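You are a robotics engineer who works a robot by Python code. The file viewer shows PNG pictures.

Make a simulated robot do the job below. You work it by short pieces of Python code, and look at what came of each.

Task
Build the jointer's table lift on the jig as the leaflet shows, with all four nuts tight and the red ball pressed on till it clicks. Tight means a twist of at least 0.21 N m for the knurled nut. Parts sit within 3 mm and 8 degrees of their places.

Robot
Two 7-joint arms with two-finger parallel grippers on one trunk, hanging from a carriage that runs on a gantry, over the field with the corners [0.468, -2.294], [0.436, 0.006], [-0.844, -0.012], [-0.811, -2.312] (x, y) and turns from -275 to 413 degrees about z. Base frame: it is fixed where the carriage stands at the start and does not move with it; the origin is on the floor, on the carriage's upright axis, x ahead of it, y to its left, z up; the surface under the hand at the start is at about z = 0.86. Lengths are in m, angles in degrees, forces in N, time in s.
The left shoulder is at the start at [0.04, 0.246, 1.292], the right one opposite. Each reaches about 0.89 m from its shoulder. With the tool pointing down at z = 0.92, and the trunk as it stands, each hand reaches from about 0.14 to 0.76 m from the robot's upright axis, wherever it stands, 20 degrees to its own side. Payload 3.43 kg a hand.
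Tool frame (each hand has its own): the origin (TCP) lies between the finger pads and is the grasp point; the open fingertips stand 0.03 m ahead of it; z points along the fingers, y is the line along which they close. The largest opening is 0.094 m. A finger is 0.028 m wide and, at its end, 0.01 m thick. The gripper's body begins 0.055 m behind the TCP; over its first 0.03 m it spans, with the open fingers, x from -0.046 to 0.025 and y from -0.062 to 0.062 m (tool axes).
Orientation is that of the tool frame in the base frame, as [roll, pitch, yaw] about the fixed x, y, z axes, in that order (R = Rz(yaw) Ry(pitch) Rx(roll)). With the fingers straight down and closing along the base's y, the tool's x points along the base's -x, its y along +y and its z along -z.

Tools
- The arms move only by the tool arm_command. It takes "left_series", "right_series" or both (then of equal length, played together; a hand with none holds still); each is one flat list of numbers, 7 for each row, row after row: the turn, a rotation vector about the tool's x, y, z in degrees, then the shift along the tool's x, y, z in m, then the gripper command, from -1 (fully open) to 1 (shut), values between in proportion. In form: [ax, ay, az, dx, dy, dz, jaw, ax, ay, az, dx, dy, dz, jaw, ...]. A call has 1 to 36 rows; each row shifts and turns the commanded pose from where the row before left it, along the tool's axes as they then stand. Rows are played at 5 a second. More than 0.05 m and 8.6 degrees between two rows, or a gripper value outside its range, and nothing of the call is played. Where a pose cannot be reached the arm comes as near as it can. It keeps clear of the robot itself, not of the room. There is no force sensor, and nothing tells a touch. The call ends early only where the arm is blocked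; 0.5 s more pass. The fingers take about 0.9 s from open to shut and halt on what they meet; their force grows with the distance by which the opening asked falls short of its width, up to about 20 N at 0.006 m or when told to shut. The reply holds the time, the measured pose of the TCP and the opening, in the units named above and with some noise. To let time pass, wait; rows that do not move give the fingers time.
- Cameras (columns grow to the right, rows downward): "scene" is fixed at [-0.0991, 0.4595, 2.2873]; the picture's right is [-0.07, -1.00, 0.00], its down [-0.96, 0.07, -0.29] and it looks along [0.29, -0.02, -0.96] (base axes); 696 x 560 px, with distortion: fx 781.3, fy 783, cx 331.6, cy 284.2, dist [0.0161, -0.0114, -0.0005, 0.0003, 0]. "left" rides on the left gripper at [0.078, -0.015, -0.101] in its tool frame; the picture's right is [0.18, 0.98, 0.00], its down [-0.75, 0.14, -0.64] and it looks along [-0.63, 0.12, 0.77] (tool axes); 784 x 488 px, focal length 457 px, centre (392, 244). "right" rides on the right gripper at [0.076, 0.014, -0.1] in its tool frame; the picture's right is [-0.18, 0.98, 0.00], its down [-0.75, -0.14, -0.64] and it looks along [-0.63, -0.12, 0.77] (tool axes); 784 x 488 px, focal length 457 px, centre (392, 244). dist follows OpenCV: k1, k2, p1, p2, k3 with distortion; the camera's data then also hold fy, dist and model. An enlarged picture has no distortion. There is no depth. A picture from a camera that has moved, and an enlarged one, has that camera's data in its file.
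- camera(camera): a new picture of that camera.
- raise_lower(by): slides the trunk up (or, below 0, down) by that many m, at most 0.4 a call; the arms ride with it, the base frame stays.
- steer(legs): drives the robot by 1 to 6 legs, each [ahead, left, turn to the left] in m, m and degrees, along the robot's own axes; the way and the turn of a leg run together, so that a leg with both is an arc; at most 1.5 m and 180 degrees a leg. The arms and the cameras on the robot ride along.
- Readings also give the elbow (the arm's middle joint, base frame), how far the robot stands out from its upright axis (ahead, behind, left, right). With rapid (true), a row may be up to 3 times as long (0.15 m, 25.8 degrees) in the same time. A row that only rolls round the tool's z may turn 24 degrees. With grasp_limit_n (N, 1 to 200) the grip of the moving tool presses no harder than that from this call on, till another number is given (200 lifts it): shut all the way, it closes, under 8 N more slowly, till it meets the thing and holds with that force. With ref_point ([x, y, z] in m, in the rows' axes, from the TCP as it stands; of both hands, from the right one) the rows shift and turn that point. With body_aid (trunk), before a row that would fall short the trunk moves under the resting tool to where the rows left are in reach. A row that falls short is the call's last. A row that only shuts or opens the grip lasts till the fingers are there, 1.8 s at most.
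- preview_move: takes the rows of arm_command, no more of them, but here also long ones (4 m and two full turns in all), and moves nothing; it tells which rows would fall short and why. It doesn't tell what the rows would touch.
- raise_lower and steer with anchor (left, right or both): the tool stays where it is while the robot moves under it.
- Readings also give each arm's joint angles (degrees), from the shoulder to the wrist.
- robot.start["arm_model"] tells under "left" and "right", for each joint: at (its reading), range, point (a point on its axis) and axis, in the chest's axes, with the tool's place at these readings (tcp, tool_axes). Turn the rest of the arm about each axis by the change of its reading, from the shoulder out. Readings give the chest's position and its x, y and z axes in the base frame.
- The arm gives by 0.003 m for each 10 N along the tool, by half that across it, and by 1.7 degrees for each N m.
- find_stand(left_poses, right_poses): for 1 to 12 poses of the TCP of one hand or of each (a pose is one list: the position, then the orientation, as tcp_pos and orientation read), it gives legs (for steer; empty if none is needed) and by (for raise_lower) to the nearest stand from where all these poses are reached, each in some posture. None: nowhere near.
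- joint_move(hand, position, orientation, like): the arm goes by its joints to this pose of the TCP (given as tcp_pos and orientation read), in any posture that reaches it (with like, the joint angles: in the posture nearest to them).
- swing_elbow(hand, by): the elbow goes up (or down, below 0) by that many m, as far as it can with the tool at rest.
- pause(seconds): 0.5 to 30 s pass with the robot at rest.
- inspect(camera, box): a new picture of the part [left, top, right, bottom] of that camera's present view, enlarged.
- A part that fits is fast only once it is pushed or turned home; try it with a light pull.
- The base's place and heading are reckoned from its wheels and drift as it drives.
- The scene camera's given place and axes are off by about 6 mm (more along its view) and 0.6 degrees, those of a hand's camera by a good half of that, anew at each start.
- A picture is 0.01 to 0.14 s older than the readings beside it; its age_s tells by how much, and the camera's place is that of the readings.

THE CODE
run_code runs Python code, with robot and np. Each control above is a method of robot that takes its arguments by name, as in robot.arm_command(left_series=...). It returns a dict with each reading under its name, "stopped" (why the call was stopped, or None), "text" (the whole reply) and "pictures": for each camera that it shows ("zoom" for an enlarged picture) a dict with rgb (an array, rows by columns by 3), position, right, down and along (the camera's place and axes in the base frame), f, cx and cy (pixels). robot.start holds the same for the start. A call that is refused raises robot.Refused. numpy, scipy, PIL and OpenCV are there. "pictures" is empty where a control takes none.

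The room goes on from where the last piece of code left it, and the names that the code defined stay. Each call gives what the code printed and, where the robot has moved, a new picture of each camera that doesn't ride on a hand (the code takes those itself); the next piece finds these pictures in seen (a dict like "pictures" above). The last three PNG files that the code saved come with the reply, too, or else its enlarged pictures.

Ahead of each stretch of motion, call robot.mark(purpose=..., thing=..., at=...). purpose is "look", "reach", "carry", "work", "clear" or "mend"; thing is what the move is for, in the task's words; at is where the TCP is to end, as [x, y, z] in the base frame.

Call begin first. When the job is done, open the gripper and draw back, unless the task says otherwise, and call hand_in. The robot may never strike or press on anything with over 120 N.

Request:
begin()

```text
The code runs in /workdir/runs/start0.
time: 0.0
left_tcp_pos: [0.373, 0.4664, 1.142]
left_orientation: [-180.0, -0.1, 180.0]
left_gripper_width: 0.0938
left_joint angles: [-10.3, 114.6, 13.8, 115.2, -81.4, 22.8, 122.2]
left_elbow: [0.0969, 0.548, 1.4323]
right_tcp_pos: [0.4586, 0.0602, 1.1647]
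right_orientation: [180.0, 0.1, -180.0]
right_gripper_width: 0.0941
right_joint angles: [134.3, -5.7, -122.9, 89.7, -51.8, 44.3, -172.4]
right_elbow: [0.2911, -0.1848, 1.5141]
trunk travel left (down, up): [-0.525, 0.256]
robot x, y, heading: [0.0017, -0.0015, 0.2]
stands out: [0.507, 0.094, 0.633, 0.309]
chest position: [0.0004, 0.0003, 1.2927]
chest axes: [[1.0, 0.0, 0.0], [0.0, 1.0, 0.0], [0.0, 0.0, 1.0]]
at 0 s; pictures: scene
```

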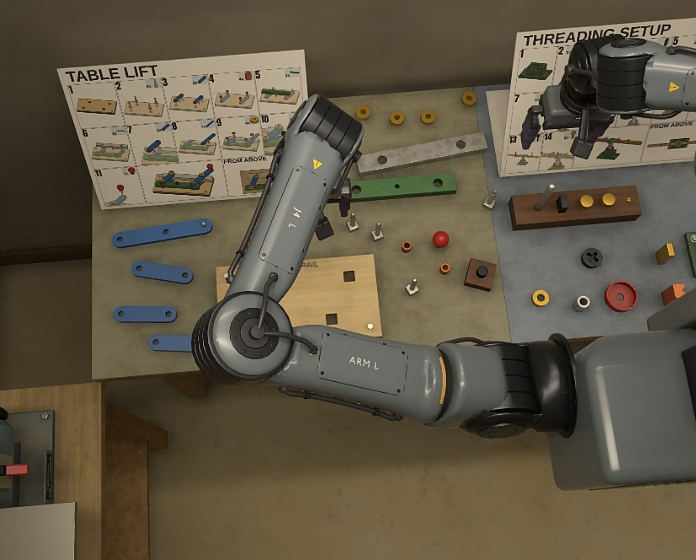

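```python
from PIL import Image
import json
print({k:(v if k not in('pictures','arm_model') else '...') for k,v in robot.start.items()})
print(robot.start['arm_model'])
r=robot.inspect(camera='scene',box=[50,40,320,215])
z=r['pictures']['zoom']; print(z['rgb'].shape,{k:v for k,v in z.items() if k!='rgb'})
Image.fromarray(z['rgb']).save('a.png')
for c in ('left','right'):
    p=robot.camera(camera=c)['pictures'][c]
    Image.fromarray(p['rgb']).save(c+'.png');print({k:v for k,v in p.items() if k!='rgb'})
```

```text
{'stopped': None, 'text': 'time: 0.0\nleft_tcp_pos: [0.373, 0.4664, 1.142]\nleft_orientation: [-180.0, -0.1, 180.0]\nleft_gripper_width: 0.0938\nleft_joint angles: [-10.3, 114.6, 13.8, 115.2, -81.4, 22.8, 122.2]\nleft_elbow: [0.0969, 0.548, 1.4323]\nright_tcp_pos: [0.4586, 0.0602, 1.1647]\nright_orientation: [180.0, 0.1, -180.0]\nright_gripper_width: 0.0941\nright_joint angles: [134.3, -5.7, -122.9, 89.7, -51.8, 44.3, -172.4]\nright_elbow: [0.2911, -0.1848, 1.5141]\ntrunk travel left (down, up): [-0.525, 0.256]\nrobot x, y, heading: [0.0017, -0.0015, 0.2]\nstands out: [0.507, 0.094, 0.633, 0.309]\nchest position: [0.0004, 0.0003, 1.2927]\nchest axes: [[1.0, 0.0, 0.0], [0.0, 1.0, 0.0], [0.0, 0.0, 1.0]]', 'time': 0.0, 'left_tcp_pos': [0.373, 0.4664, 1.142], 'left_orientation': [-180.0, -0.1, 180.0], 'left_gripper_width': 0.0938, 'left_joint angles': [-10.3, 114.6, 13.8, 115.2, -81.4, 22.8, 122.2], 'left_elbow': [0.0969, 0.548, 1.4323], 'right_tcp_pos': [0.4586, 0.0602, 1.1647], 'right_orientation': [180.0, 0.1, -180.0], 'right_gripper_width': 0.0941, 'right_joint angles': [134.3, -5.7, -122.9, 89.7, -51.8, 44.3, -172.4], 'right_elbow': [0.2911, -0.1848, 1.5141], 'trunk travel left (down, up)': [-0.525, 0.256], 'robot x, y, heading': [0.0017, -0.0015, 0.2], 'stands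 out': [0.507, 0.094, 0.633, 0.309], 'chest position': [0.0004, 0.0003, 1.2927], 'chest axes': [[1.0, 0.0, 0.0], [0.0, 1.0, 0.0], [0.0, 0.0, 1.0]], 'pictures': '...', 'arm_model': '...'}
{'left': {'at': [-10.27, 114.56, 13.77, 115.21, -81.38, 22.77, 122.18], 'range': [[-66.0, 170.0], [-23.0, 147.0], [-147.0, 147.0], [2.0, 144.0], [-84.0, 84.0], [-115.0, 115.0], [-172.0, 172.0]], 'point': [[0.04, 0.1732, 0.0], [0.04, 0.2462, 0.0], [0.0475, 0.3386, 0.0416], [0.0962, 0.5512, 0.1398], [0.3572, 0.4407, 0.1128], [0.3733, 0.4663, 0.0407], [0.3733, 0.4663, -0.0143]], 'axis': [[0.0, -1.0, 0.0], [0.984, 0.0, -0.1783], [-0.0741, -0.9095, -0.409], [0.0766, 0.4037, -0.9117], [-0.4906, -0.7807, -0.387], [-0.8467, 0.5321, 0.0], [0.0, 0.0, 1.0]], 'slides': [False, False, False, False, False, False, False], 'tcp': [0.3733, 0.4663, -0.1493], 'tool_axes': [[-1.0, -0.0006, 0.0], [-0.0006, 1.0, 0.0], [0.0, 0.0, -1.0]]}, 'right': {'at': [134.35, -5.72, -122.85, 89.67, -51.83, 44.28, -172.39], 'range': [[-66.0, 170.0], [-23.0, 147.0], [-147.0, 147.0], [2.0, 144.0], [-84.0, 84.0], [-115.0, 115.0], [-172.0, 172.0]], 'point': [[0.04, -0.1732, 0.0], [0.04, -0.2462, 0.0], [0.1123, -0.2361, 0.0707], [0.2911, -0.1863, 0.2217], [0.4048, 0.0534, 0.1183], [0.4589, 0.0606, 0.0624], [0.4589, 0.0606, 0.0074]], 'axis': [[0.0, -1.0, 0.0], [0.699, 0.0, -0.7151], [0.7115, 0.0996, 0.6956], [-0.6259, 0.5398, 0.5629], [0.7097, 0.0948, 0.6981], [-0.1324, 0.9912, 0.0], [0.0, 0.0, -1.0]], 'slides': [False, False, False, False, False, False, False], 'tcp': [0.4589, 0.0607, -0.1276], 'tool_axes': [[-1.0, 0.0, 0.0], [0.0, 1.0, 0.0], [0.0, 0.0, -1.0]]}}
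(562, 696, 3) {'position': array([-0.0991,  0.4595,  2.2873]), 'right': array([-0.0705, -0.9975,  0.    ]), 'down': array([-0.9554,  0.0675, -0.2875]), 'along': array([ 0.2868, -0.0203, -0.9578]), 'f': 2017.5, 'cx': 725.8, 'cy': 683.8, 'age_s': 0.096}
{'position': array([0.2968, 0.4515, 1.2443]), 'right': array([-0.1843,  0.9829, -0.001 ]), 'down': array([0.7533, 0.1419, 0.6422]), 'along': array([ 0.6313,  0.1176, -0.7666]), 'f': 457.1, 'cx': 392.0, 'cy': 244.0, 'age_s': 0.044}
{'position': array([0.3817, 0.0746, 1.2641]), 'right': array([ 1.837e-01,  9.830e-01, -7.000e-04]), 'down': array([ 0.7535, -0.1405,  0.6422]), 'along': array([ 0.6312, -0.1184, -0.7665]), 'f': 457.1, 'cx': 392.0, 'cy': 244.0, 'age_s': 0.028}
at 0 s; pictures: a.png, left.png, right.png
```

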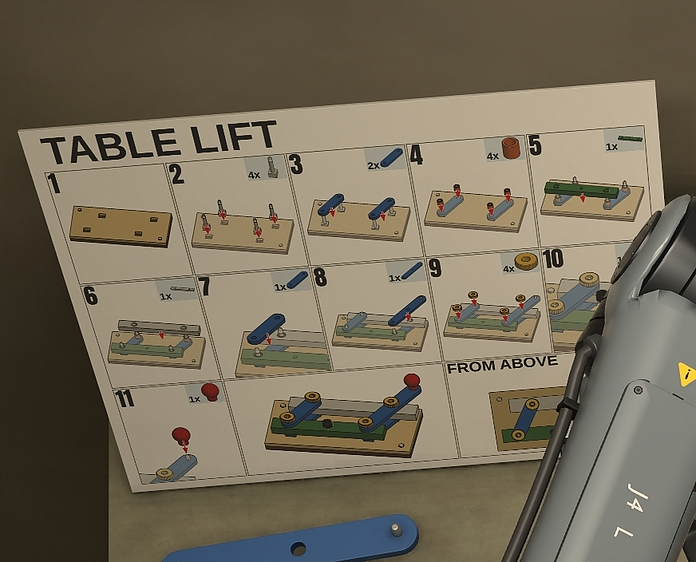

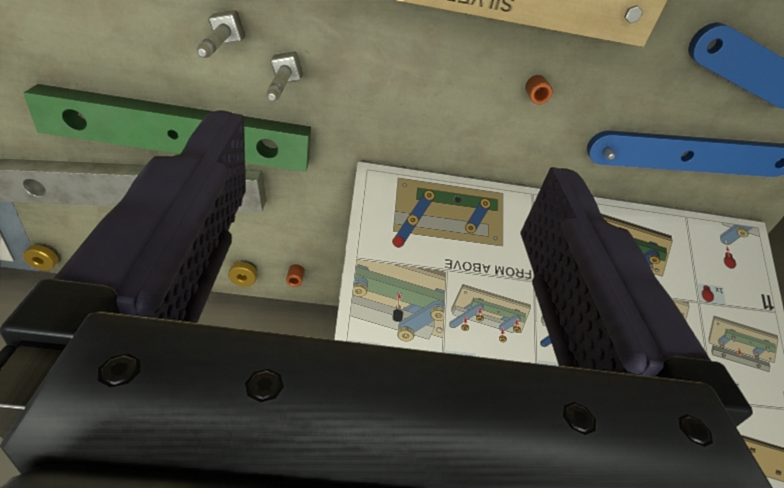

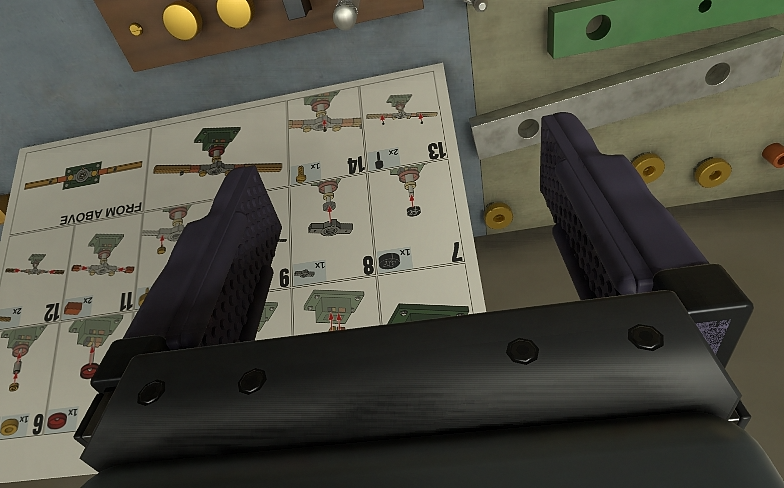

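```python
def zoom(cam,box,name=None,rot=False):
    z=robot.inspect(camera=cam,box=[int(b) for b in box])['pictures']['zoom']
    if name:
        im=Image.fromarray(z['rgb'])
        if rot: im=im.rotate(180)
        im.save(name)
    return z
zoom('scene',[60,62,176,155],'a.png');zoom('scene',[150,55,266,148],'b.png');zoom('scene',[200,50,316,143],'c.png')
```

```text
at 0 s; pictures: a.png, b.png, c.png
```

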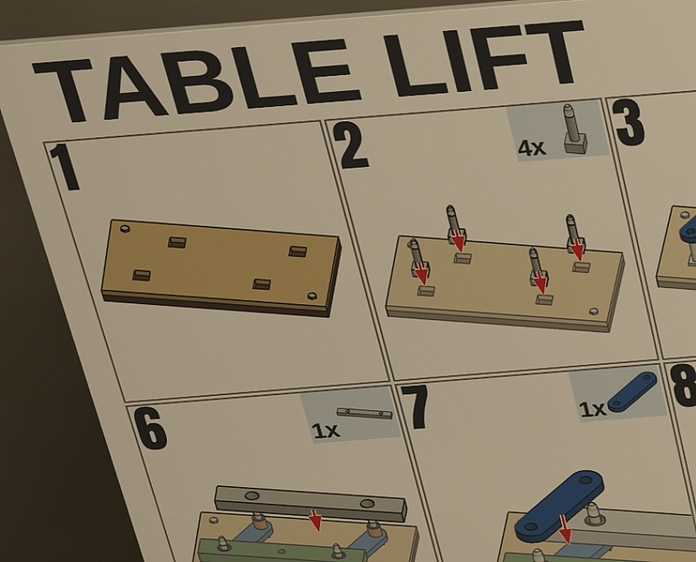

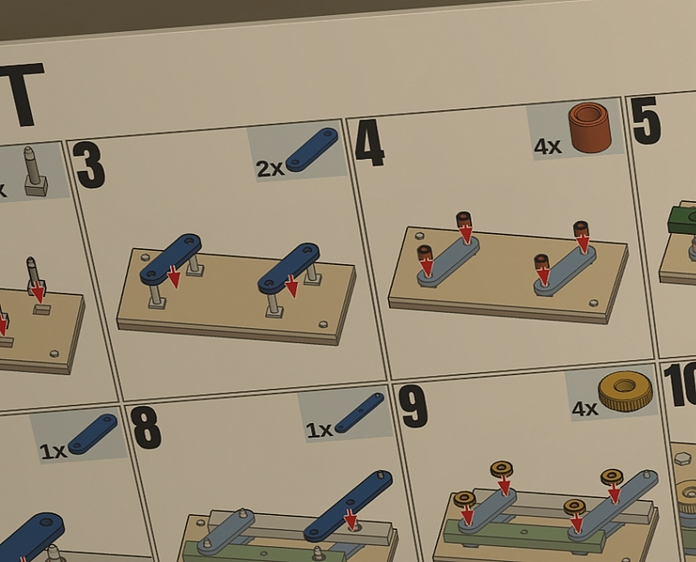

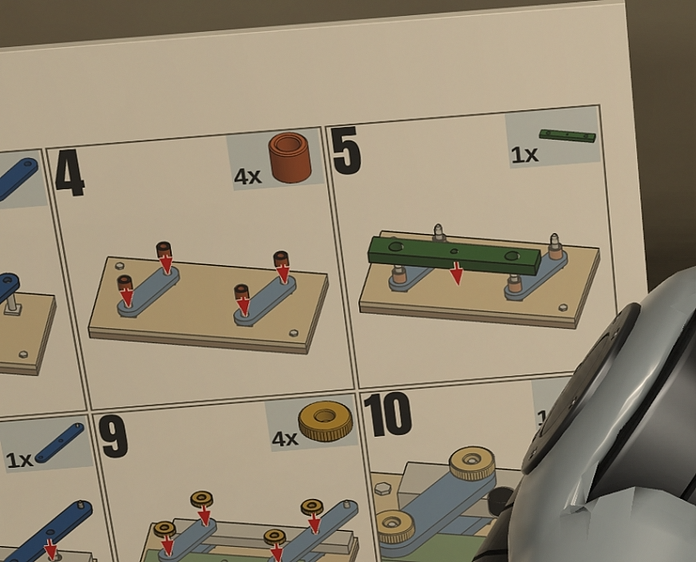

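```python
zoom('scene',[72,118,188,211],'a.png');zoom('scene',[140,112,256,205],'b.png');zoom('left',[320,150,550,370],'c.png',True)
```

```text
at 0 s; pictures: a.png, b.png, c.png
```

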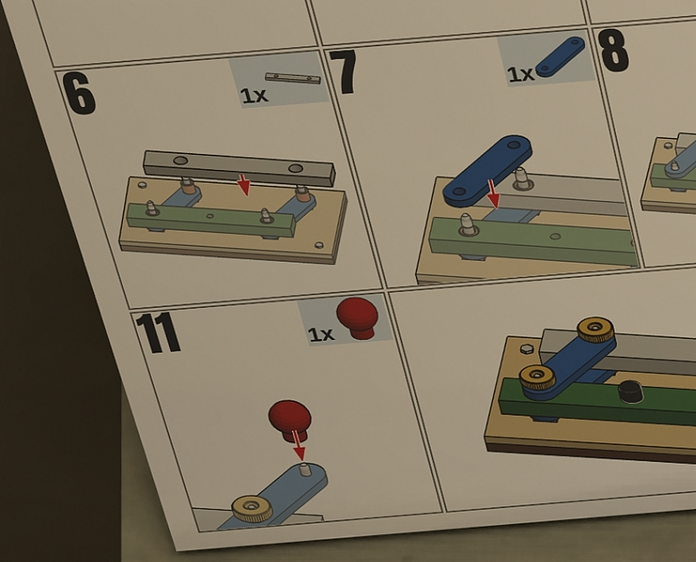

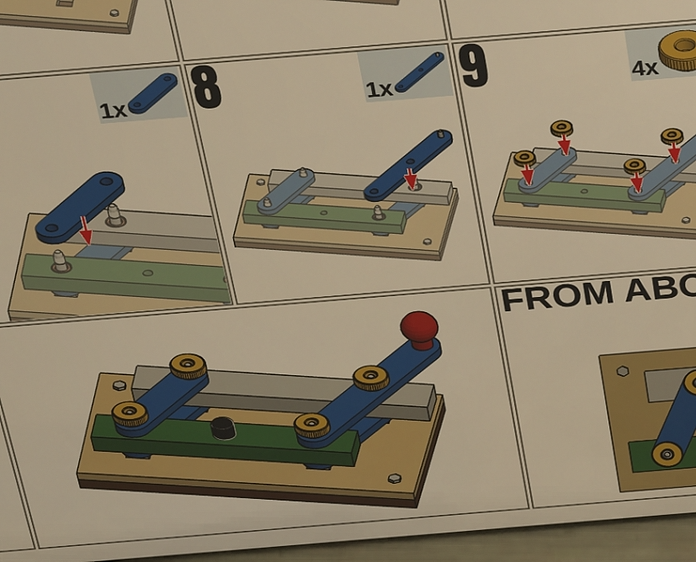

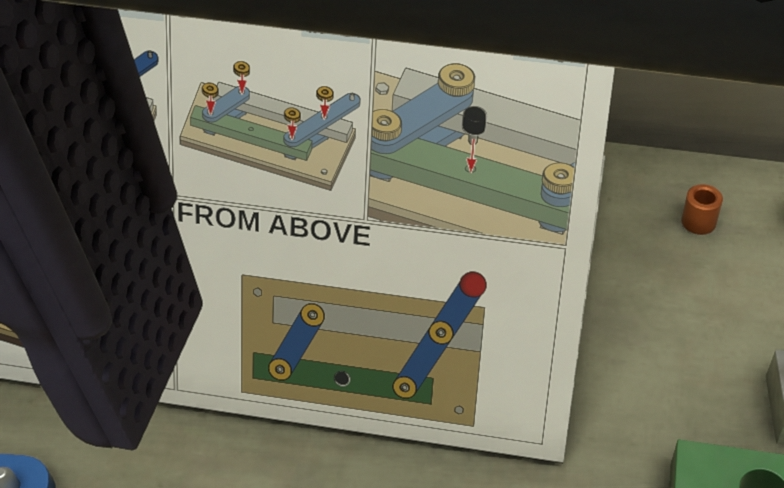

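```python
zoom('scene',[320,70,520,231],'a.png');zoom('scene',[320,200,520,361],'b.png');zoom('scene',[90,200,290,361],'c.png')
```

```text
at 0 s; pictures: a.png, b.png, c.png
```

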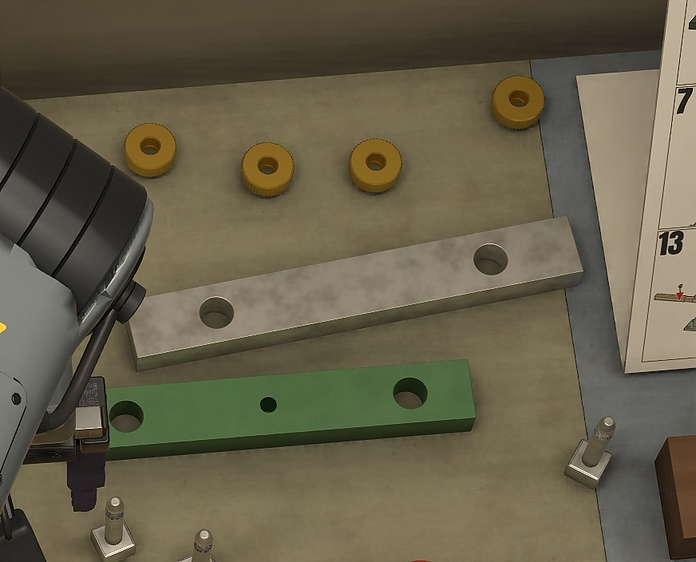

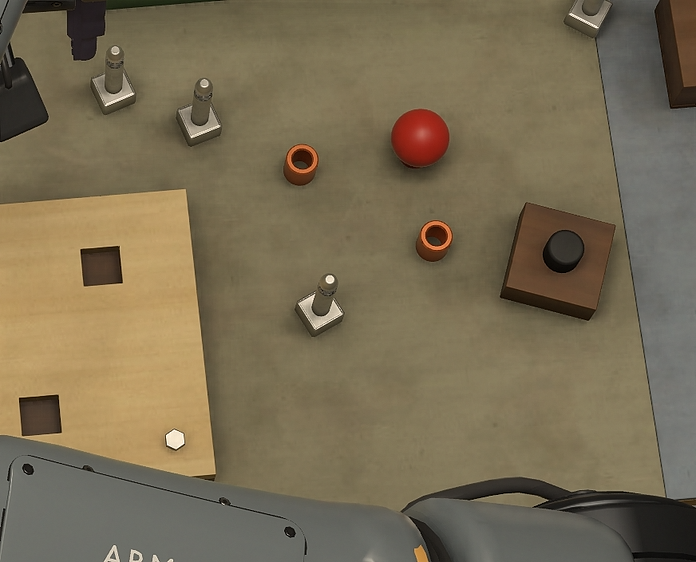

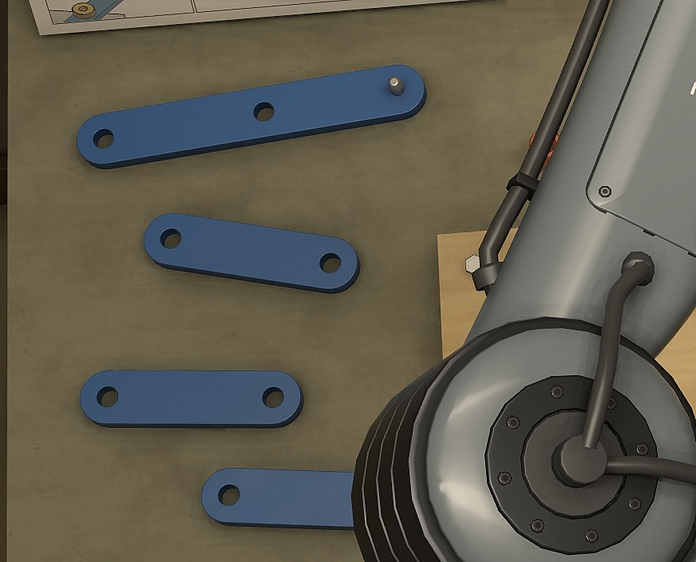

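```python
import cv2, pickle
from scipy.spatial.transform import Rotation as Rot
from scipy.optimize import least_squares
np.set_printoptions(precision=4,suppress=True,linewidth=150)
r=robot.camera(camera='left'); print(r.keys()); print(r['text'])
for i in range(4):
    r=robot.camera(camera='left'); p=r['pictures']['left']; print(p['position'],p['right'],p['along'],r.get('left_tcp_pos'),r.get('left_orientation'))
p=robot.camera(camera='scene')['pictures']['scene']; print({k:v for k,v in p.items() if k!='rgb'})
print([m for m in dir(robot) if not m.startswith('_')])
def ray(p,u,v):
    d=p['right']*(u-p['cx'])/p['f']+p['down']*(v-p['cy'])/p.get('fy',p['f'])+p['along']
    return d/np.linalg.norm(d)
def onz(p,u,v,z):
    d=ray(p,u,v); return p['position']+d*(z-p['position'][2])/d[2]
def proj(p,X):
    X=np.asarray(X,float)-p['position']
    w=X@p['along']
    return np.stack([p['cx']+p['f']*(X@p['right'])/w, p['cy']+p.get('fy',p['f'])*(X@p['down'])/w],-1)
def tri(obs):
    A=np.zeros((3,3));b=np.zeros(3)
    for p,u,v in obs:
        d=ray(p,u,v);M=np.eye(3)-np.outer(d,d);A+=M;b+=M@p['position']
    X=np.linalg.solve(A,b)
    return X,[np.linalg.norm(np.cross(ray(p,u,v),X-p['position'])) for p,u,v in obs]
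zs=zoom('scene',[320,200,520,361]); 
for n,(u,v,z) in dict(bolt1=(114,90,.87),bolt2=(199,121,.87),bolt3=(319,311,.87),bushA=(302,158,.88),bushB=(435,234,.88),ball=(420,137,.885),pin=(565,247,.9),pockFR=(101,265,.88),pockNR=(40,415,.88)).items(): print(n,onz(zs,u,v,z))
```

```text
dict_keys(['stopped', 'text', 'taken', 'pictures'])
taken
[0.2968 0.4515 1.2443] [-0.1843  0.9829 -0.001 ] [ 0.6313  0.1176 -0.7666] None None
[0.2968 0.4515 1.2443] [-0.1843  0.9829 -0.001 ] [ 0.6313  0.1176 -0.7666] None None
[0.2968 0.4515 1.2443] [-0.1843  0.9829 -0.001 ] [ 0.6313  0.1176 -0.7666] None None
[0.2968 0.4515 1.2443] [-0.1843  0.9829 -0.001 ] [ 0.6313  0.1176 -0.7666] None None
{'position': array([-0.0991,  0.4595,  2.2873]), 'right': array([-0.0705, -0.9975,  0.    ]), 'down': array([-0.9554,  0.0675, -0.2875]), 'along': array([ 0.2868, -0.0203, -0.9578]), 'f': 781.3, 'cx': 331.6, 'cy': 284.2, 'fy': 783.0, 'dist': array([ 0.0161, -0.0114, -0.0005,  0.0003,  0.    ]), 'model': 'radial', 'age_s': 0.096}
['Refused', 'start']
bolt1 [0.4404 0.3802 0.87  ]
bolt2 [0.4188 0.3347 0.87  ]
bolt3 [0.3049 0.2793 0.87  ]
bushA [0.3896 0.2811 0.88  ]
bushB [0.341  0.2133 0.88  ]
ball [0.3955 0.2161 0.885 ]
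pin [0.3225 0.1483 0.9   ]
pockFR [0.3362 0.3957 0.88  ]
pockNR [0.255  0.4346 0.88  ]
at 0 s; pictures: 020_zoom.png
```

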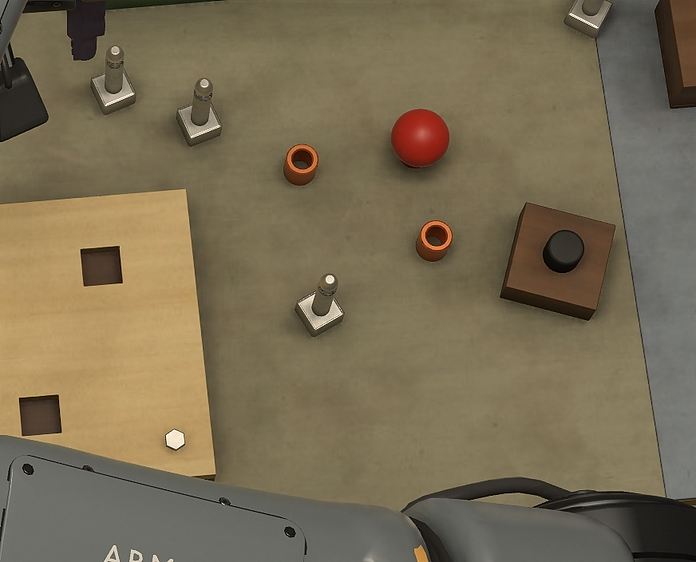

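```python
L0a=zoom('left',[180,0,340,110],'a.png')
S0a=zoom('scene',[325,185,441,278],'b.png')
R0a=zoom('right',[440,0,784,240],'c.png')
print(L0a['rgb'].shape,L0a['f'],L0a['cx'],L0a['cy'])
```

```text
(488, 784, 3) 2028.0 977.6 1082.5
at 0 s; pictures: a.png, b.png, c.png
```

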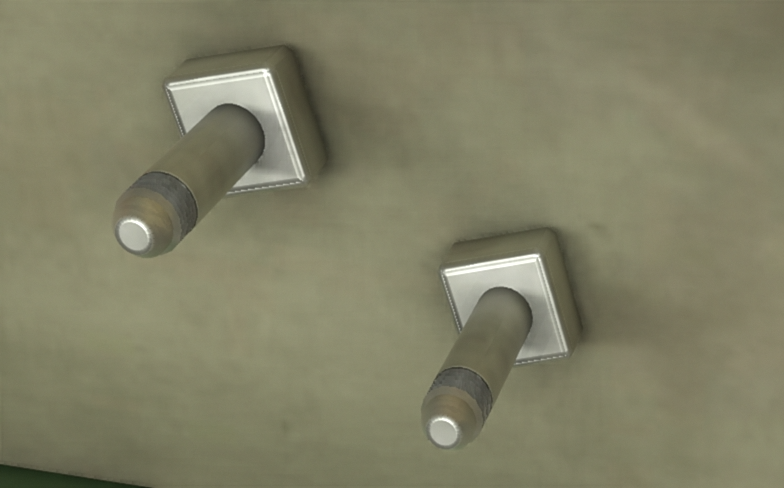

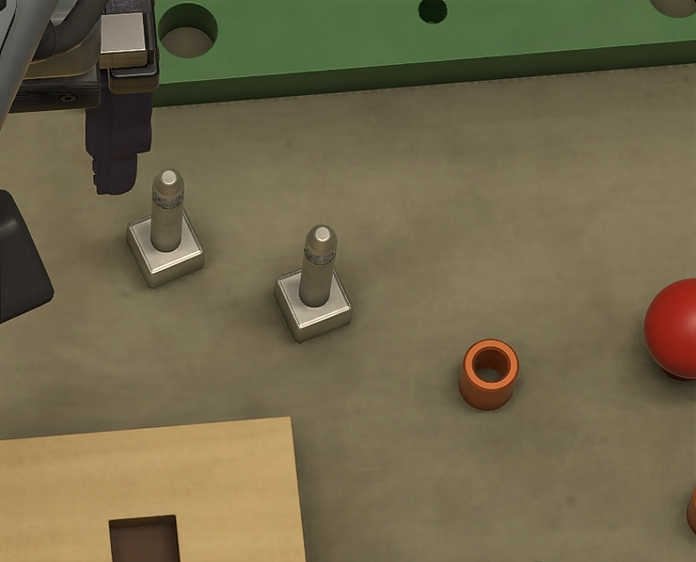

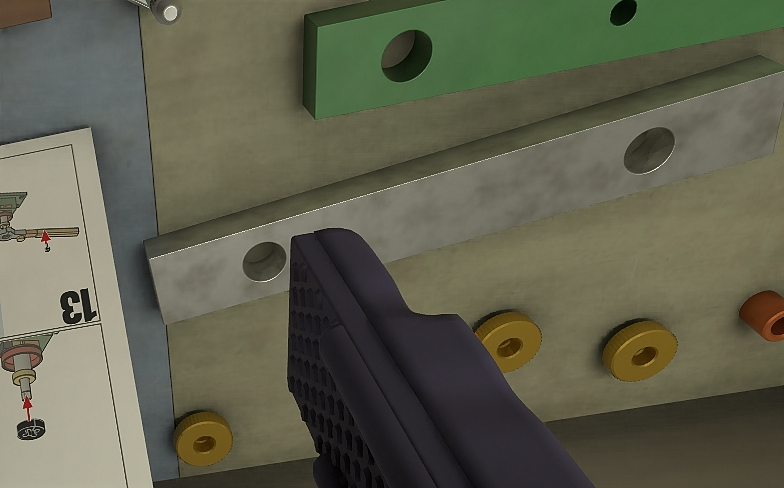

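```python
F1=zoom('left',[130,95,290,195],'a.png')
F2=zoom('left',[490,150,650,250],'b.png')
F3=zoom('left',[440,0,784,214],'c.png')
def Rof(o): return Rot.from_euler('xyz',o,degrees=True).as_matrix()
R0=Rof(robot.start['left_orientation']);t0=np.array(robot.start['left_tcp_pos'])
pl=robot.camera(camera='left')['pictures']['left']
print(R0.T@(pl['position']-t0),R0.T@pl['right'],R0.T@pl['down'],R0.T@pl['along'])
print(repr(pl['position'].tolist()),pl['right'].tolist())
```

```text
[ 0.0764 -0.0149 -0.1022] [0.1843 0.9829 0.0013] [-0.7522  0.1419 -0.6435] [-0.6326  0.1176  0.7655]
[0.2968, 0.4515, 1.2443] [-0.1843, 0.9829, -0.001]
at 0 s; pictures: a.png, b.png, c.png
```

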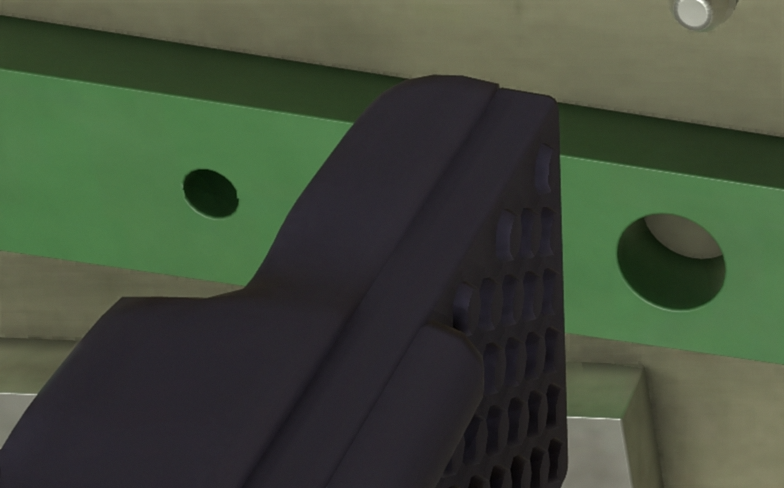

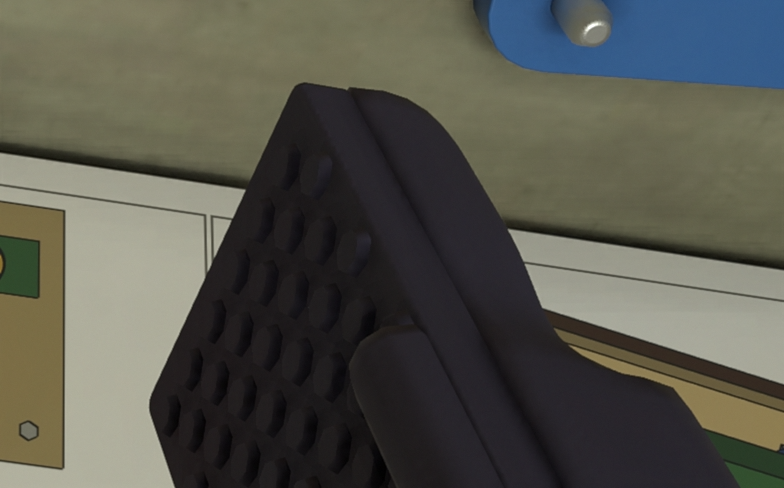

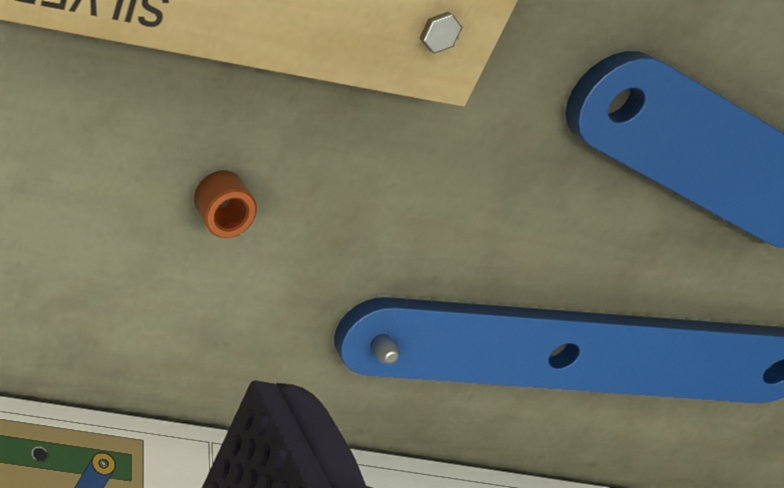

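```python
Rn=Rof([180,0,180])
def ony_tool(p,u,v,y,R,t):
    o=R.T@(p['position']-t);d=R.T@ray(p,u,v);return o+d*(y-o[1])/d[1]
tt=np.array([0.3745,0.4665,1.1433])
for p,u,v,y in [(F1,556,97,-.047),(F1,568,480,-.047),(F2,298,84,.047),(F2,149,407,.047),(F2,176,487,.047)]:
    print(ony_tool(p,u,v,y,Rn,tt))
S0b=zoom('scene',[150,200,266,293]); 
S0c=zoom('scene',[330,130,446,223]); 
S0d=zoom('scene',[400,85,516,178]); 
Image.fromarray(S0b['rgb']).save('a.png');Image.fromarray(S0c['rgb']).save('b.png');Image.fromarray(S0d['rgb']).save('c.png')
print('bolt tips',tri([(L0a,134,234),(S0a,322,234)]),tri([(L0a,443,431),(S0a,169,177)]))
print('green small',tri([(F1,211,193),(S0a,433,10)]),tri([(F1,211,193),(R0a,623,11)]),tri([(S0a,433,10),(R0a,623,11)]))
print('green L',tri([(F1,671,261),(S0a,188,30)]))
```

```text
[ 0.0143 -0.047   0.0245]
[-0.0139 -0.047   0.0255]
[0.0149 0.047  0.0237]
[-0.0117  0.047   0.0233]
[-0.0117  0.047   0.0146]
bolt tips (array([0.4316, 0.3319, 0.8916]), [np.float64(0.0009098529738524074), np.float64(0.0009098529738524278)]) (array([0.4688, 0.3774, 0.8601]), [np.float64(0.0008890780910113578), np.float64(0.0008890780910113658)])
green small (array([0.5268, 0.2848, 0.8494]), [np.float64(0.0014296465743072332), np.float64(0.0014296465743071228)]) (array([0.5112, 0.2963, 0.876 ]), [np.float64(0.0013846336187418198), np.float64(0.001384633618741903)]) (array([0.5069, 0.2889, 0.8887]), [np.float64(0.001315527945805071), np.float64(0.0013155279458050028)])
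green L (array([0.5327, 0.3673, 0.8348]), [np.float64(0.0031560781697617907), np.float64(0.003156078169761799)])
at 0 s; pictures: a.png, b.png, c.png
```

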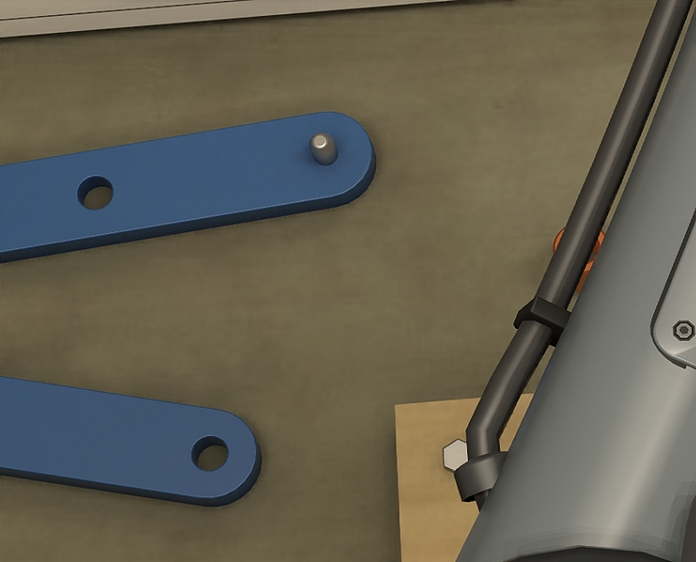

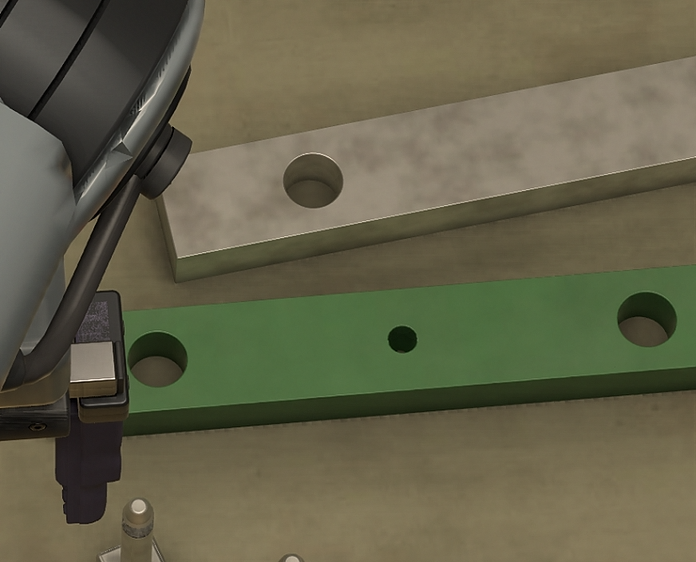

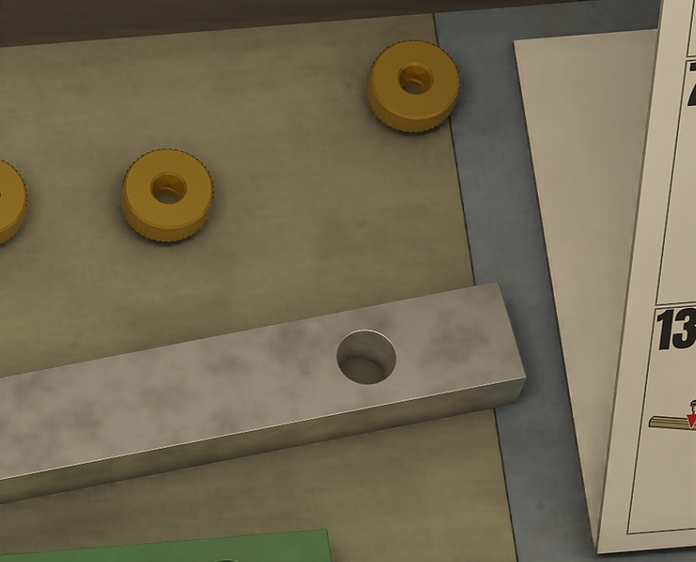

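```python
def Rpsi(psi): return Rot.from_euler('z',psi,degrees=True).as_matrix()@Rn
def rel(p0,R0,p1,R1,j):
    return list(Rot.from_matrix(R0.T@R1).as_rotvec(degrees=True))+list(R0.T@(np.asarray(p1)-p0))+[j]
def prev(poses,p0,R0,hand='left'):
    rows=[];p0=np.array(p0,float)
    for p,psi in poses:
        R=Rpsi(psi);rows+=rel(p0,R0,p,R,-1);p0=np.array(p,float);R0=R
    return robot.preview_move(**{hand+'_series':[float(x) for x in rows]})
for name,ps in dict(
 longlink=[((0.47,0.76,0.98),-80),((0.47,0.76,0.887),-80)],
 link=[((0.31,0.80,0.98),-94),((0.31,0.80,0.887),-94)],
 nut4=[((0.68,0.13,0.98),0),((0.68,0.13,0.887),0)],
 bush=[((0.65,0.41,0.98),0),((0.65,0.41,0.887),0)],
 nutturn=[((0.255,0.435,0.96),0),((0.255,0.435,0.96),40),((0.255,0.435,0.96),-60),((0.255,0.435,0.96),-160),((0.255,0.435,0.96),-260)],
 ).items():
    print(name,prev(ps,t0,Rn)['text'])
print(robot.find_stand(left_poses=[[0.47,0.76,0.887,180,0,100],[0.31,0.8,0.887,180,0,86],[0.68,0.13,0.887,180,0,180],[0.67,0.35,0.887,180,0,180],[0.65,0.41,0.887,180,0,180],[0.255,0.435,0.9,180,0,180]])['text'])
```

```text
longlink left hand would fall short: row 1, 2 (row 1: joint 1 at its end (1 is at the shoulder); short by 0.021 m and 5.0 degrees; another posture of the arm reaches the last pose; with body_aid the robot looks for a place from which the rows are in reach)
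link left hand would fall short: row 2 (row 2: joint 1 at its end (1 is at the shoulder); short by 0.007 m and 0.0 degrees; another posture of the arm reaches the last pose; with body_aid the robot looks for a place from which the rows are in reach)
nut4 left hand would fall short: row 1, 2 (row 1: joint 1, 2 at its end (1 is at the shoulder); short by 0.193 m and 0.0 degrees; another posture of the arm reaches the last pose; with body_aid the robot looks for a place from which the rows are in reach)
bush left hand would fall short: row 1, 2 (row 1: joint 1, 2 at its end (1 is at the shoulder); short by 0.06 m and 0.0 degrees; another posture of the arm reaches the last pose; with body_aid the robot looks for a place from which the rows are in reach)
nutturn every row is in reach
legs: [[0.1552, 0.0022, 0.0]]
by: 0.0
at 0 s; pictures: scene
```

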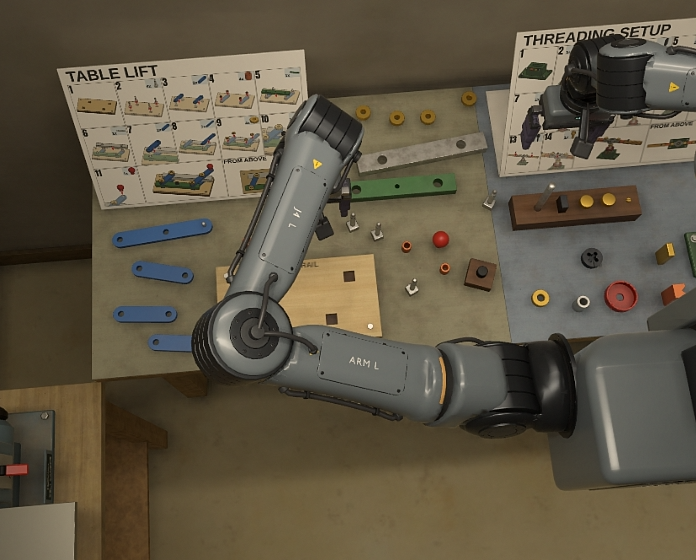

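```python
AM=robot.start['arm_model']
def fk(q,hand='left',full=False):
    m=AM[hand];R=np.eye(3);t=np.zeros(3);pts=[];axs=[]
    for i in range(7):
        a=np.array(m['axis'][i]);a=a/np.linalg.norm(a);p=np.array(m['point'][i])
        pts.append(R@p+t);axs.append(R@a)
        Ri=Rot.from_rotvec(a*np.radians(q[i]-m['at'][i])).as_matrix()
        t=t+R@(p-Ri@p);R=R@Ri
    P=R@np.array(m['tcp'])+t;Rt=R@np.array(m['tool_axes']).T
    return (P,Rt,np.array(pts),np.array(axs)) if full else (P,Rt)
LIM=np.array(AM['left']['range'])
def ik(P,R,q0,hand='left',margin=0,w=0.0,qref=None,it=60):
    q=np.array(q0,float);lo=LIM[:,0]+margin;hi=LIM[:,1]-margin
    q=np.clip(q,lo,hi)
    for k in range(it):
        p,Rt,pts,axs=fk(q,hand,True)
        e=np.r_[P-p,0.2*Rot.from_matrix(R@Rt.T).as_rotvec()]
        if np.linalg.norm(e)<1e-4 and (w==0 or k>25):break
        J=np.vstack([np.cross(axs,p-pts).T,0.2*axs.T])
        free=np.ones(7,bool)
        for _ in range(3):
            Jf=J*free;Jp=Jf.T@np.linalg.inv(Jf@Jf.T+1e-4*np.eye(6))
            dq=Jp@e
            if w and k<it-8: dq+=w*((np.eye(7)-Jp@Jf)@(np.radians(qref-q)*free))*free
            dq=np.degrees(dq);bad=((q+dq<lo)&(q<=lo+1e-6))|((q+dq>hi)&(q>=hi-1e-6))
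            if not bad.any():break
            free&=~bad
        s=max(1,np.abs(dq).max()/15);q=np.clip(q+dq/s,lo,hi)
    p,Rt=fk(q,hand)
    return q,np.linalg.norm(np.r_[P-p,0.2*Rot.from_matrix(R@Rt.T).as_rotvec()])
keys=dict(long=((0.46,0.76,0.887),-82),longH=((0.46,0.76,0.98),-82),l2=((0.31,0.80,0.887),-94),l3=((0.25,0.73,0.887),-94),nut4=((0.68,0.13,0.887),0),nut4H=((0.68,0.13,0.98),0),nut1=((0.67,0.35,0.887),0),bushF=((0.65,0.41,0.887),0),
 bolt3=((0.305,0.279,0.9),0),pin=((0.32,0.148,0.92),0),NR=((0.255,0.435,0.9),0),NRH=((0.255,0.435,1.02),0),NL=((0.255,0.595,0.9),0),FR=((0.336,0.396,0.9),0),silver=((0.57,0.24,0.89),-82),bolt4=((0.47,0.11,0.9),0))
def tochest(p,psi,bx,by,hd,cz):
    Rb=Rot.from_euler('z',hd,degrees=True).as_matrix()
    return Rb.T@(np.array(p)-[bx,by,cz]),Rb.T@Rpsi(psi)
qn=np.array([60,60,-50,100,-30,30,60.])
for bx,hd,cz in [(0,0,1.2),(0.08,0,1.29),(0.08,0,1.22),(0.12,0,1.29),(0.155,0,1.29)]:
    print('---',bx,hd,cz)
    for k,(p,psi) in keys.items():
        P,R=tochest(p,psi,bx,0,hd,cz)
        q,e=ik(P,R,qn,w=0.3,qref=np.r_[LIM.mean(1)[:6],60],margin=3)
        print(k,np.round(q),round(e,4),fk(q,full=True)[2][3]+[bx,0,cz])
```

```text
--- 0 0 1.2
long [  93.   53. -144.   24.  -62.   47.   -9.] 0.0157 [0.261  0.5045 1.1869]
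longH [ 101.   50. -144.   16.  -79.   46.  -24.] 0.022 [0.2732 0.493  1.2209]
l2 [-45. 120. -31.  63. -14.  48.  12.] 0.0 [0.1692 0.5471 1.2923]
l3 [ -3. 115. -47.  86. -41.  28.  -5.] 0.0 [0.067  0.5633 1.3201]
nut4 [  92.   -8. -144.   24.  -63.   49.  134.] 0.0015 [0.3731 0.1783 1.1877]
nut4H [ 102.   -8. -144.   28.  -70.   54.  131.] 0.0018 [0.3707 0.1811 1.2459]
nut1 [  90.   11. -133.   19.  -73.   40.  104.] 0.0 [0.3766 0.2908 1.179 ]
bushF [  89.   19. -120.   17.  -79.   28.   92.] 0.0001 [0.3695 0.328  1.1779]
bolt3 [  98.   65. -107.  140.  -81.   -5.  164.] 0.0 [0.2077 0.5418 1.2148]
pin [ 90.  46. -95. 132. -81.   1. 169.] 0.0391 [0.2989 0.4669 1.199 ]
NR [ 16. 108. -36. 137. -64.  -2. 129.] 0.0 [0.0393 0.574  1.291 ]
NRH [ 26. 121. -24. 141. -71.  21. 131.] 0.0 [-0.0053  0.5445  1.3572]
NL [ 23. 115. -53. 113. -56.  11. 100.] 0.0 [0.0112 0.5642 1.3173]
FR [ 110.   81. -119.  127.  -81.   -3.  135.] 0.0 [0.1209 0.5763 1.2138]
silver [  91.   33. -100.   76.  -81.    3.   51.] 0.0 [0.341  0.4047 1.2005]
bolt4 [  93.   26. -100.  100.  -81.    1.  163.] 0.0 [0.3574 0.3681 1.2117]
--- 0.08 0 1.29
long [ 70.  59. -97.  16. -73.  20. -32.] 0.0001 [0.3072 0.521  1.218 ]
longH [  91.   71. -106.   36.  -81.   13.  -26.] 0.0 [0.2605 0.5559 1.2826]
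l2 [ 13.  88. -44.  51. -64.  17. -38.] 0.0001 [0.1492 0.584  1.2625]
l3 [ -4. 110. -64.  88. -22.  22.  -3.] 0.0 [0.1402 0.5737 1.3796]
nut4 [ 75.  12. -85.  48. -81. -12. 124.] 0.0 [0.4467 0.2842 1.2033]
nut4H [  91.   15. -101.   61.  -81.    6.  136.] 0.0 [0.4555 0.3023 1.2886]
nut1 [ 72.  36. -79.  54. -81. -12. 106.] 0.0 [0.3993 0.42   1.2032]
bushF [ 70.  43. -77.  56. -81. -12. 100.] 0.0 [0.374  0.4551 1.2032]
bolt3 [ 56.  69. -86. 141. -81. -28. 159.] 0.0083 [0.2436 0.5525 1.2084]
pin [ 60.  52. -86. 141. -81. -27. 169.] 0.0422 [0.3232 0.4931 1.1739]
NR [  8. 110. -59. 138. -40. -18. 117.] 0.0 [0.1234 0.574  1.3808]
NRH [ 72. 114. -80. 141. -81.   5. 118.] 0.0287 [0.0172 0.5681 1.3292]
NL [ 15. 115. -71. 115. -32.   3.  97.] 0.0 [0.0994 0.5655 1.4056]
FR [ 12.  89. -40. 132. -69. -19. 129.] 0.0 [0.1487 0.5846 1.27  ]
silver [ 72.  41. -87.  91. -81. -14.  56.] 0.0 [0.3818 0.4467 1.2064]
bolt4 [ 77.  30. -97. 109. -81. -15. 169.] 0.0014 [0.4207 0.3865 1.215 ]
--- 0.08 0 1.22
long [ 81.  69. -93.  31. -81.   8. -29.] 0.0 [0.2674 0.5517 1.1937]
longH [ 120.   69. -142.   43.  -81.   25.  -21.] 0.0001 [0.2536 0.5553 1.2682]
l2 [-23. 113. -44.  70. -27.  39.  -4.] 0.0 [0.1838 0.5667 1.3145]
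l3 [  2. 120. -66.  94. -25.  26.  -3.] 0.0 [0.1283 0.5548 1.363 ]
nut4 [ 87.  14. -98.  58. -81.   2. 134.] 0.0 [0.4552 0.3    1.1982]
nut4H [ 102.   14. -108.   65.  -81.   17.  140.] 0.0 [0.4504 0.3023 1.2783]
nut1 [ 86.  39. -96.  64. -81.   1. 115.] 0.0 [0.4017 0.4357 1.1987]
bushF [ 86.  46. -96.  65. -81.   1. 109.] 0.0 [0.375  0.4704 1.1989]
bolt3 [  87.   69. -104.  141.  -81.   -6.  161.] 0.0431 [0.2704 0.5509 1.2033]
pin [ 77.  52. -89. 141. -81.  -5. 169.] 0.0622 [0.3479 0.4932 1.1673]
NR [  90.  113. -104.  141.  -81.   -9.  117.] 0.0141 [0.0138 0.5693 1.2129]
NRH [ 54. 120. -52. 141. -81.  22. 118.] 0.0378 [0.0108 0.5517 1.3224]
NL [ 23. 124. -70. 120. -40.   9.  97.] 0.0 [0.0644 0.5432 1.3764]
FR [ 15.  97. -32. 139. -74.  -8. 136.] 0.0 [0.1398 0.5845 1.2495]
silver [ 87.  43. -98.  98. -81.  -3.  63.] 0.0 [0.3887 0.4542 1.204 ]
bolt4 [ 87.  32. -97. 114. -81.  -4. 169.] 0.0163 [0.4233 0.3992 1.2022]
--- 0.12 0 1.29
long [ 47.  72. -52.  35. -78.  -4. -33.] 0.0 [0.2668 0.5607 1.2165]
longH [  93.   81. -106.   50.  -81.    8.  -23.] 0.0001 [0.244  0.5758 1.2866]
l2 [-18. 102. -46.  66. -31.  33. -12.] 0.0 [0.1958 0.582  1.3314]
l3 [ -4. 113. -72.  90. -14.  22.  -2.] 0.0 [0.1769 0.5703 1.3921]
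nut4 [ 75.  19. -88.  65. -81. -12. 135.] 0.0 [0.4794 0.3248 1.2033]
nut4H [  91.   21. -100.   75.  -81.    3.  145.] 0.0 [0.4879 0.3367 1.2904]
nut1 [ 70.  44. -80.  70. -81. -12. 114.] 0.0 [0.412  0.4577 1.2033]
bushF [ 67.  51. -76.  71. -81. -12. 107.] 0.0 [0.3818 0.4891 1.2033]
bolt3 [ 44.  71. -78. 141. -81. -29. 156.] 0.03 [0.2608 0.5565 1.1937]
pin [ 55.  51. -87. 141. -81. -27. 169.] 0.0511 [0.3558 0.4908 1.1574]
NR [ 12. 114. -71. 141. -32. -21. 111.] 0.0007 [0.1476 0.5682 1.3989]
NRH [ 77. 122. -87. 141. -81.   7. 109.] 0.0431 [0.0097 0.5492 1.3267]
NL [ 15. 119. -78. 118. -25.   3.  95.] 0.0 [0.1315 0.5582 1.4226]
FR [  8.  97. -45. 138. -58. -21. 128.] 0.0 [0.1791 0.585  1.3142]
silver [ 71.  46. -88. 101. -81. -15.  62.] 0.0 [0.4057 0.4661 1.2064]
bolt4 [ 73.  33. -95. 116. -81. -17. 169.] 0.0153 [0.4466 0.4054 1.1994]
--- 0.155 0 1.29
long [ 32.  80. -46.  49. -74.   2. -26.] 0.0 [0.2564 0.5757 1.2317]
longH [ 38.  89. -46.  60. -81.   4. -21.] 0.0049 [0.2277 0.5847 1.2829]
l2 [-13. 105. -59.  70. -20.  33.  -8.] 0.0 [0.2243 0.5803 1.3472]
l3 [ -4. 114. -78.  92.  -7.  22.  -2.] 0.0 [0.2099 0.5683 1.3985]
nut4 [ 74.  23. -90.  77. -81. -13. 143.] 0.0 [0.5072 0.3498 1.2033]
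nut4H [  91.   25. -100.   86.  -81.    2.  152.] 0.0 [0.5159 0.359  1.2915]
nut1 [ 68.  49. -80.  80. -81. -13. 119.] 0.0 [0.4238 0.4825 1.2033]
bushF [ 64.  56. -75.  81. -81. -13. 112.] 0.0 [0.3895 0.5115 1.2033]
bolt3 [ 25.  72. -63. 141. -81. -31. 151.] 0.0471 [0.2633 0.5601 1.1782]
pin [ 51.  51. -86. 141. -81. -30. 169.] 0.0635 [0.3808 0.4884 1.1399]
NR [  74.  122. -118.  141.  -55.  -23.   99.] 0.0066 [0.0425 0.5488 1.3196]
NRH [ 80. 131. -91. 141. -81.   8. 100.] 0.0522 [-0.0007  0.5223  1.3246]
NL [ 14. 121. -84. 119. -19.   2.  92.] 0.0 [0.1615 0.5525 1.4342]
FR [ 19. 101. -62. 141. -52. -23. 125.] 0.002 [0.1957 0.5837 1.3328]
silver [ 70.  49. -89. 108. -81. -17.  66.] 0.0 [0.4272 0.4803 1.2063]
bolt4 [ 69.  36. -92. 122. -81. -20. 169.] 0.0265 [0.4662 0.4217 1.1834]
at 0 s; pictures: none, as the robot has not moved
```

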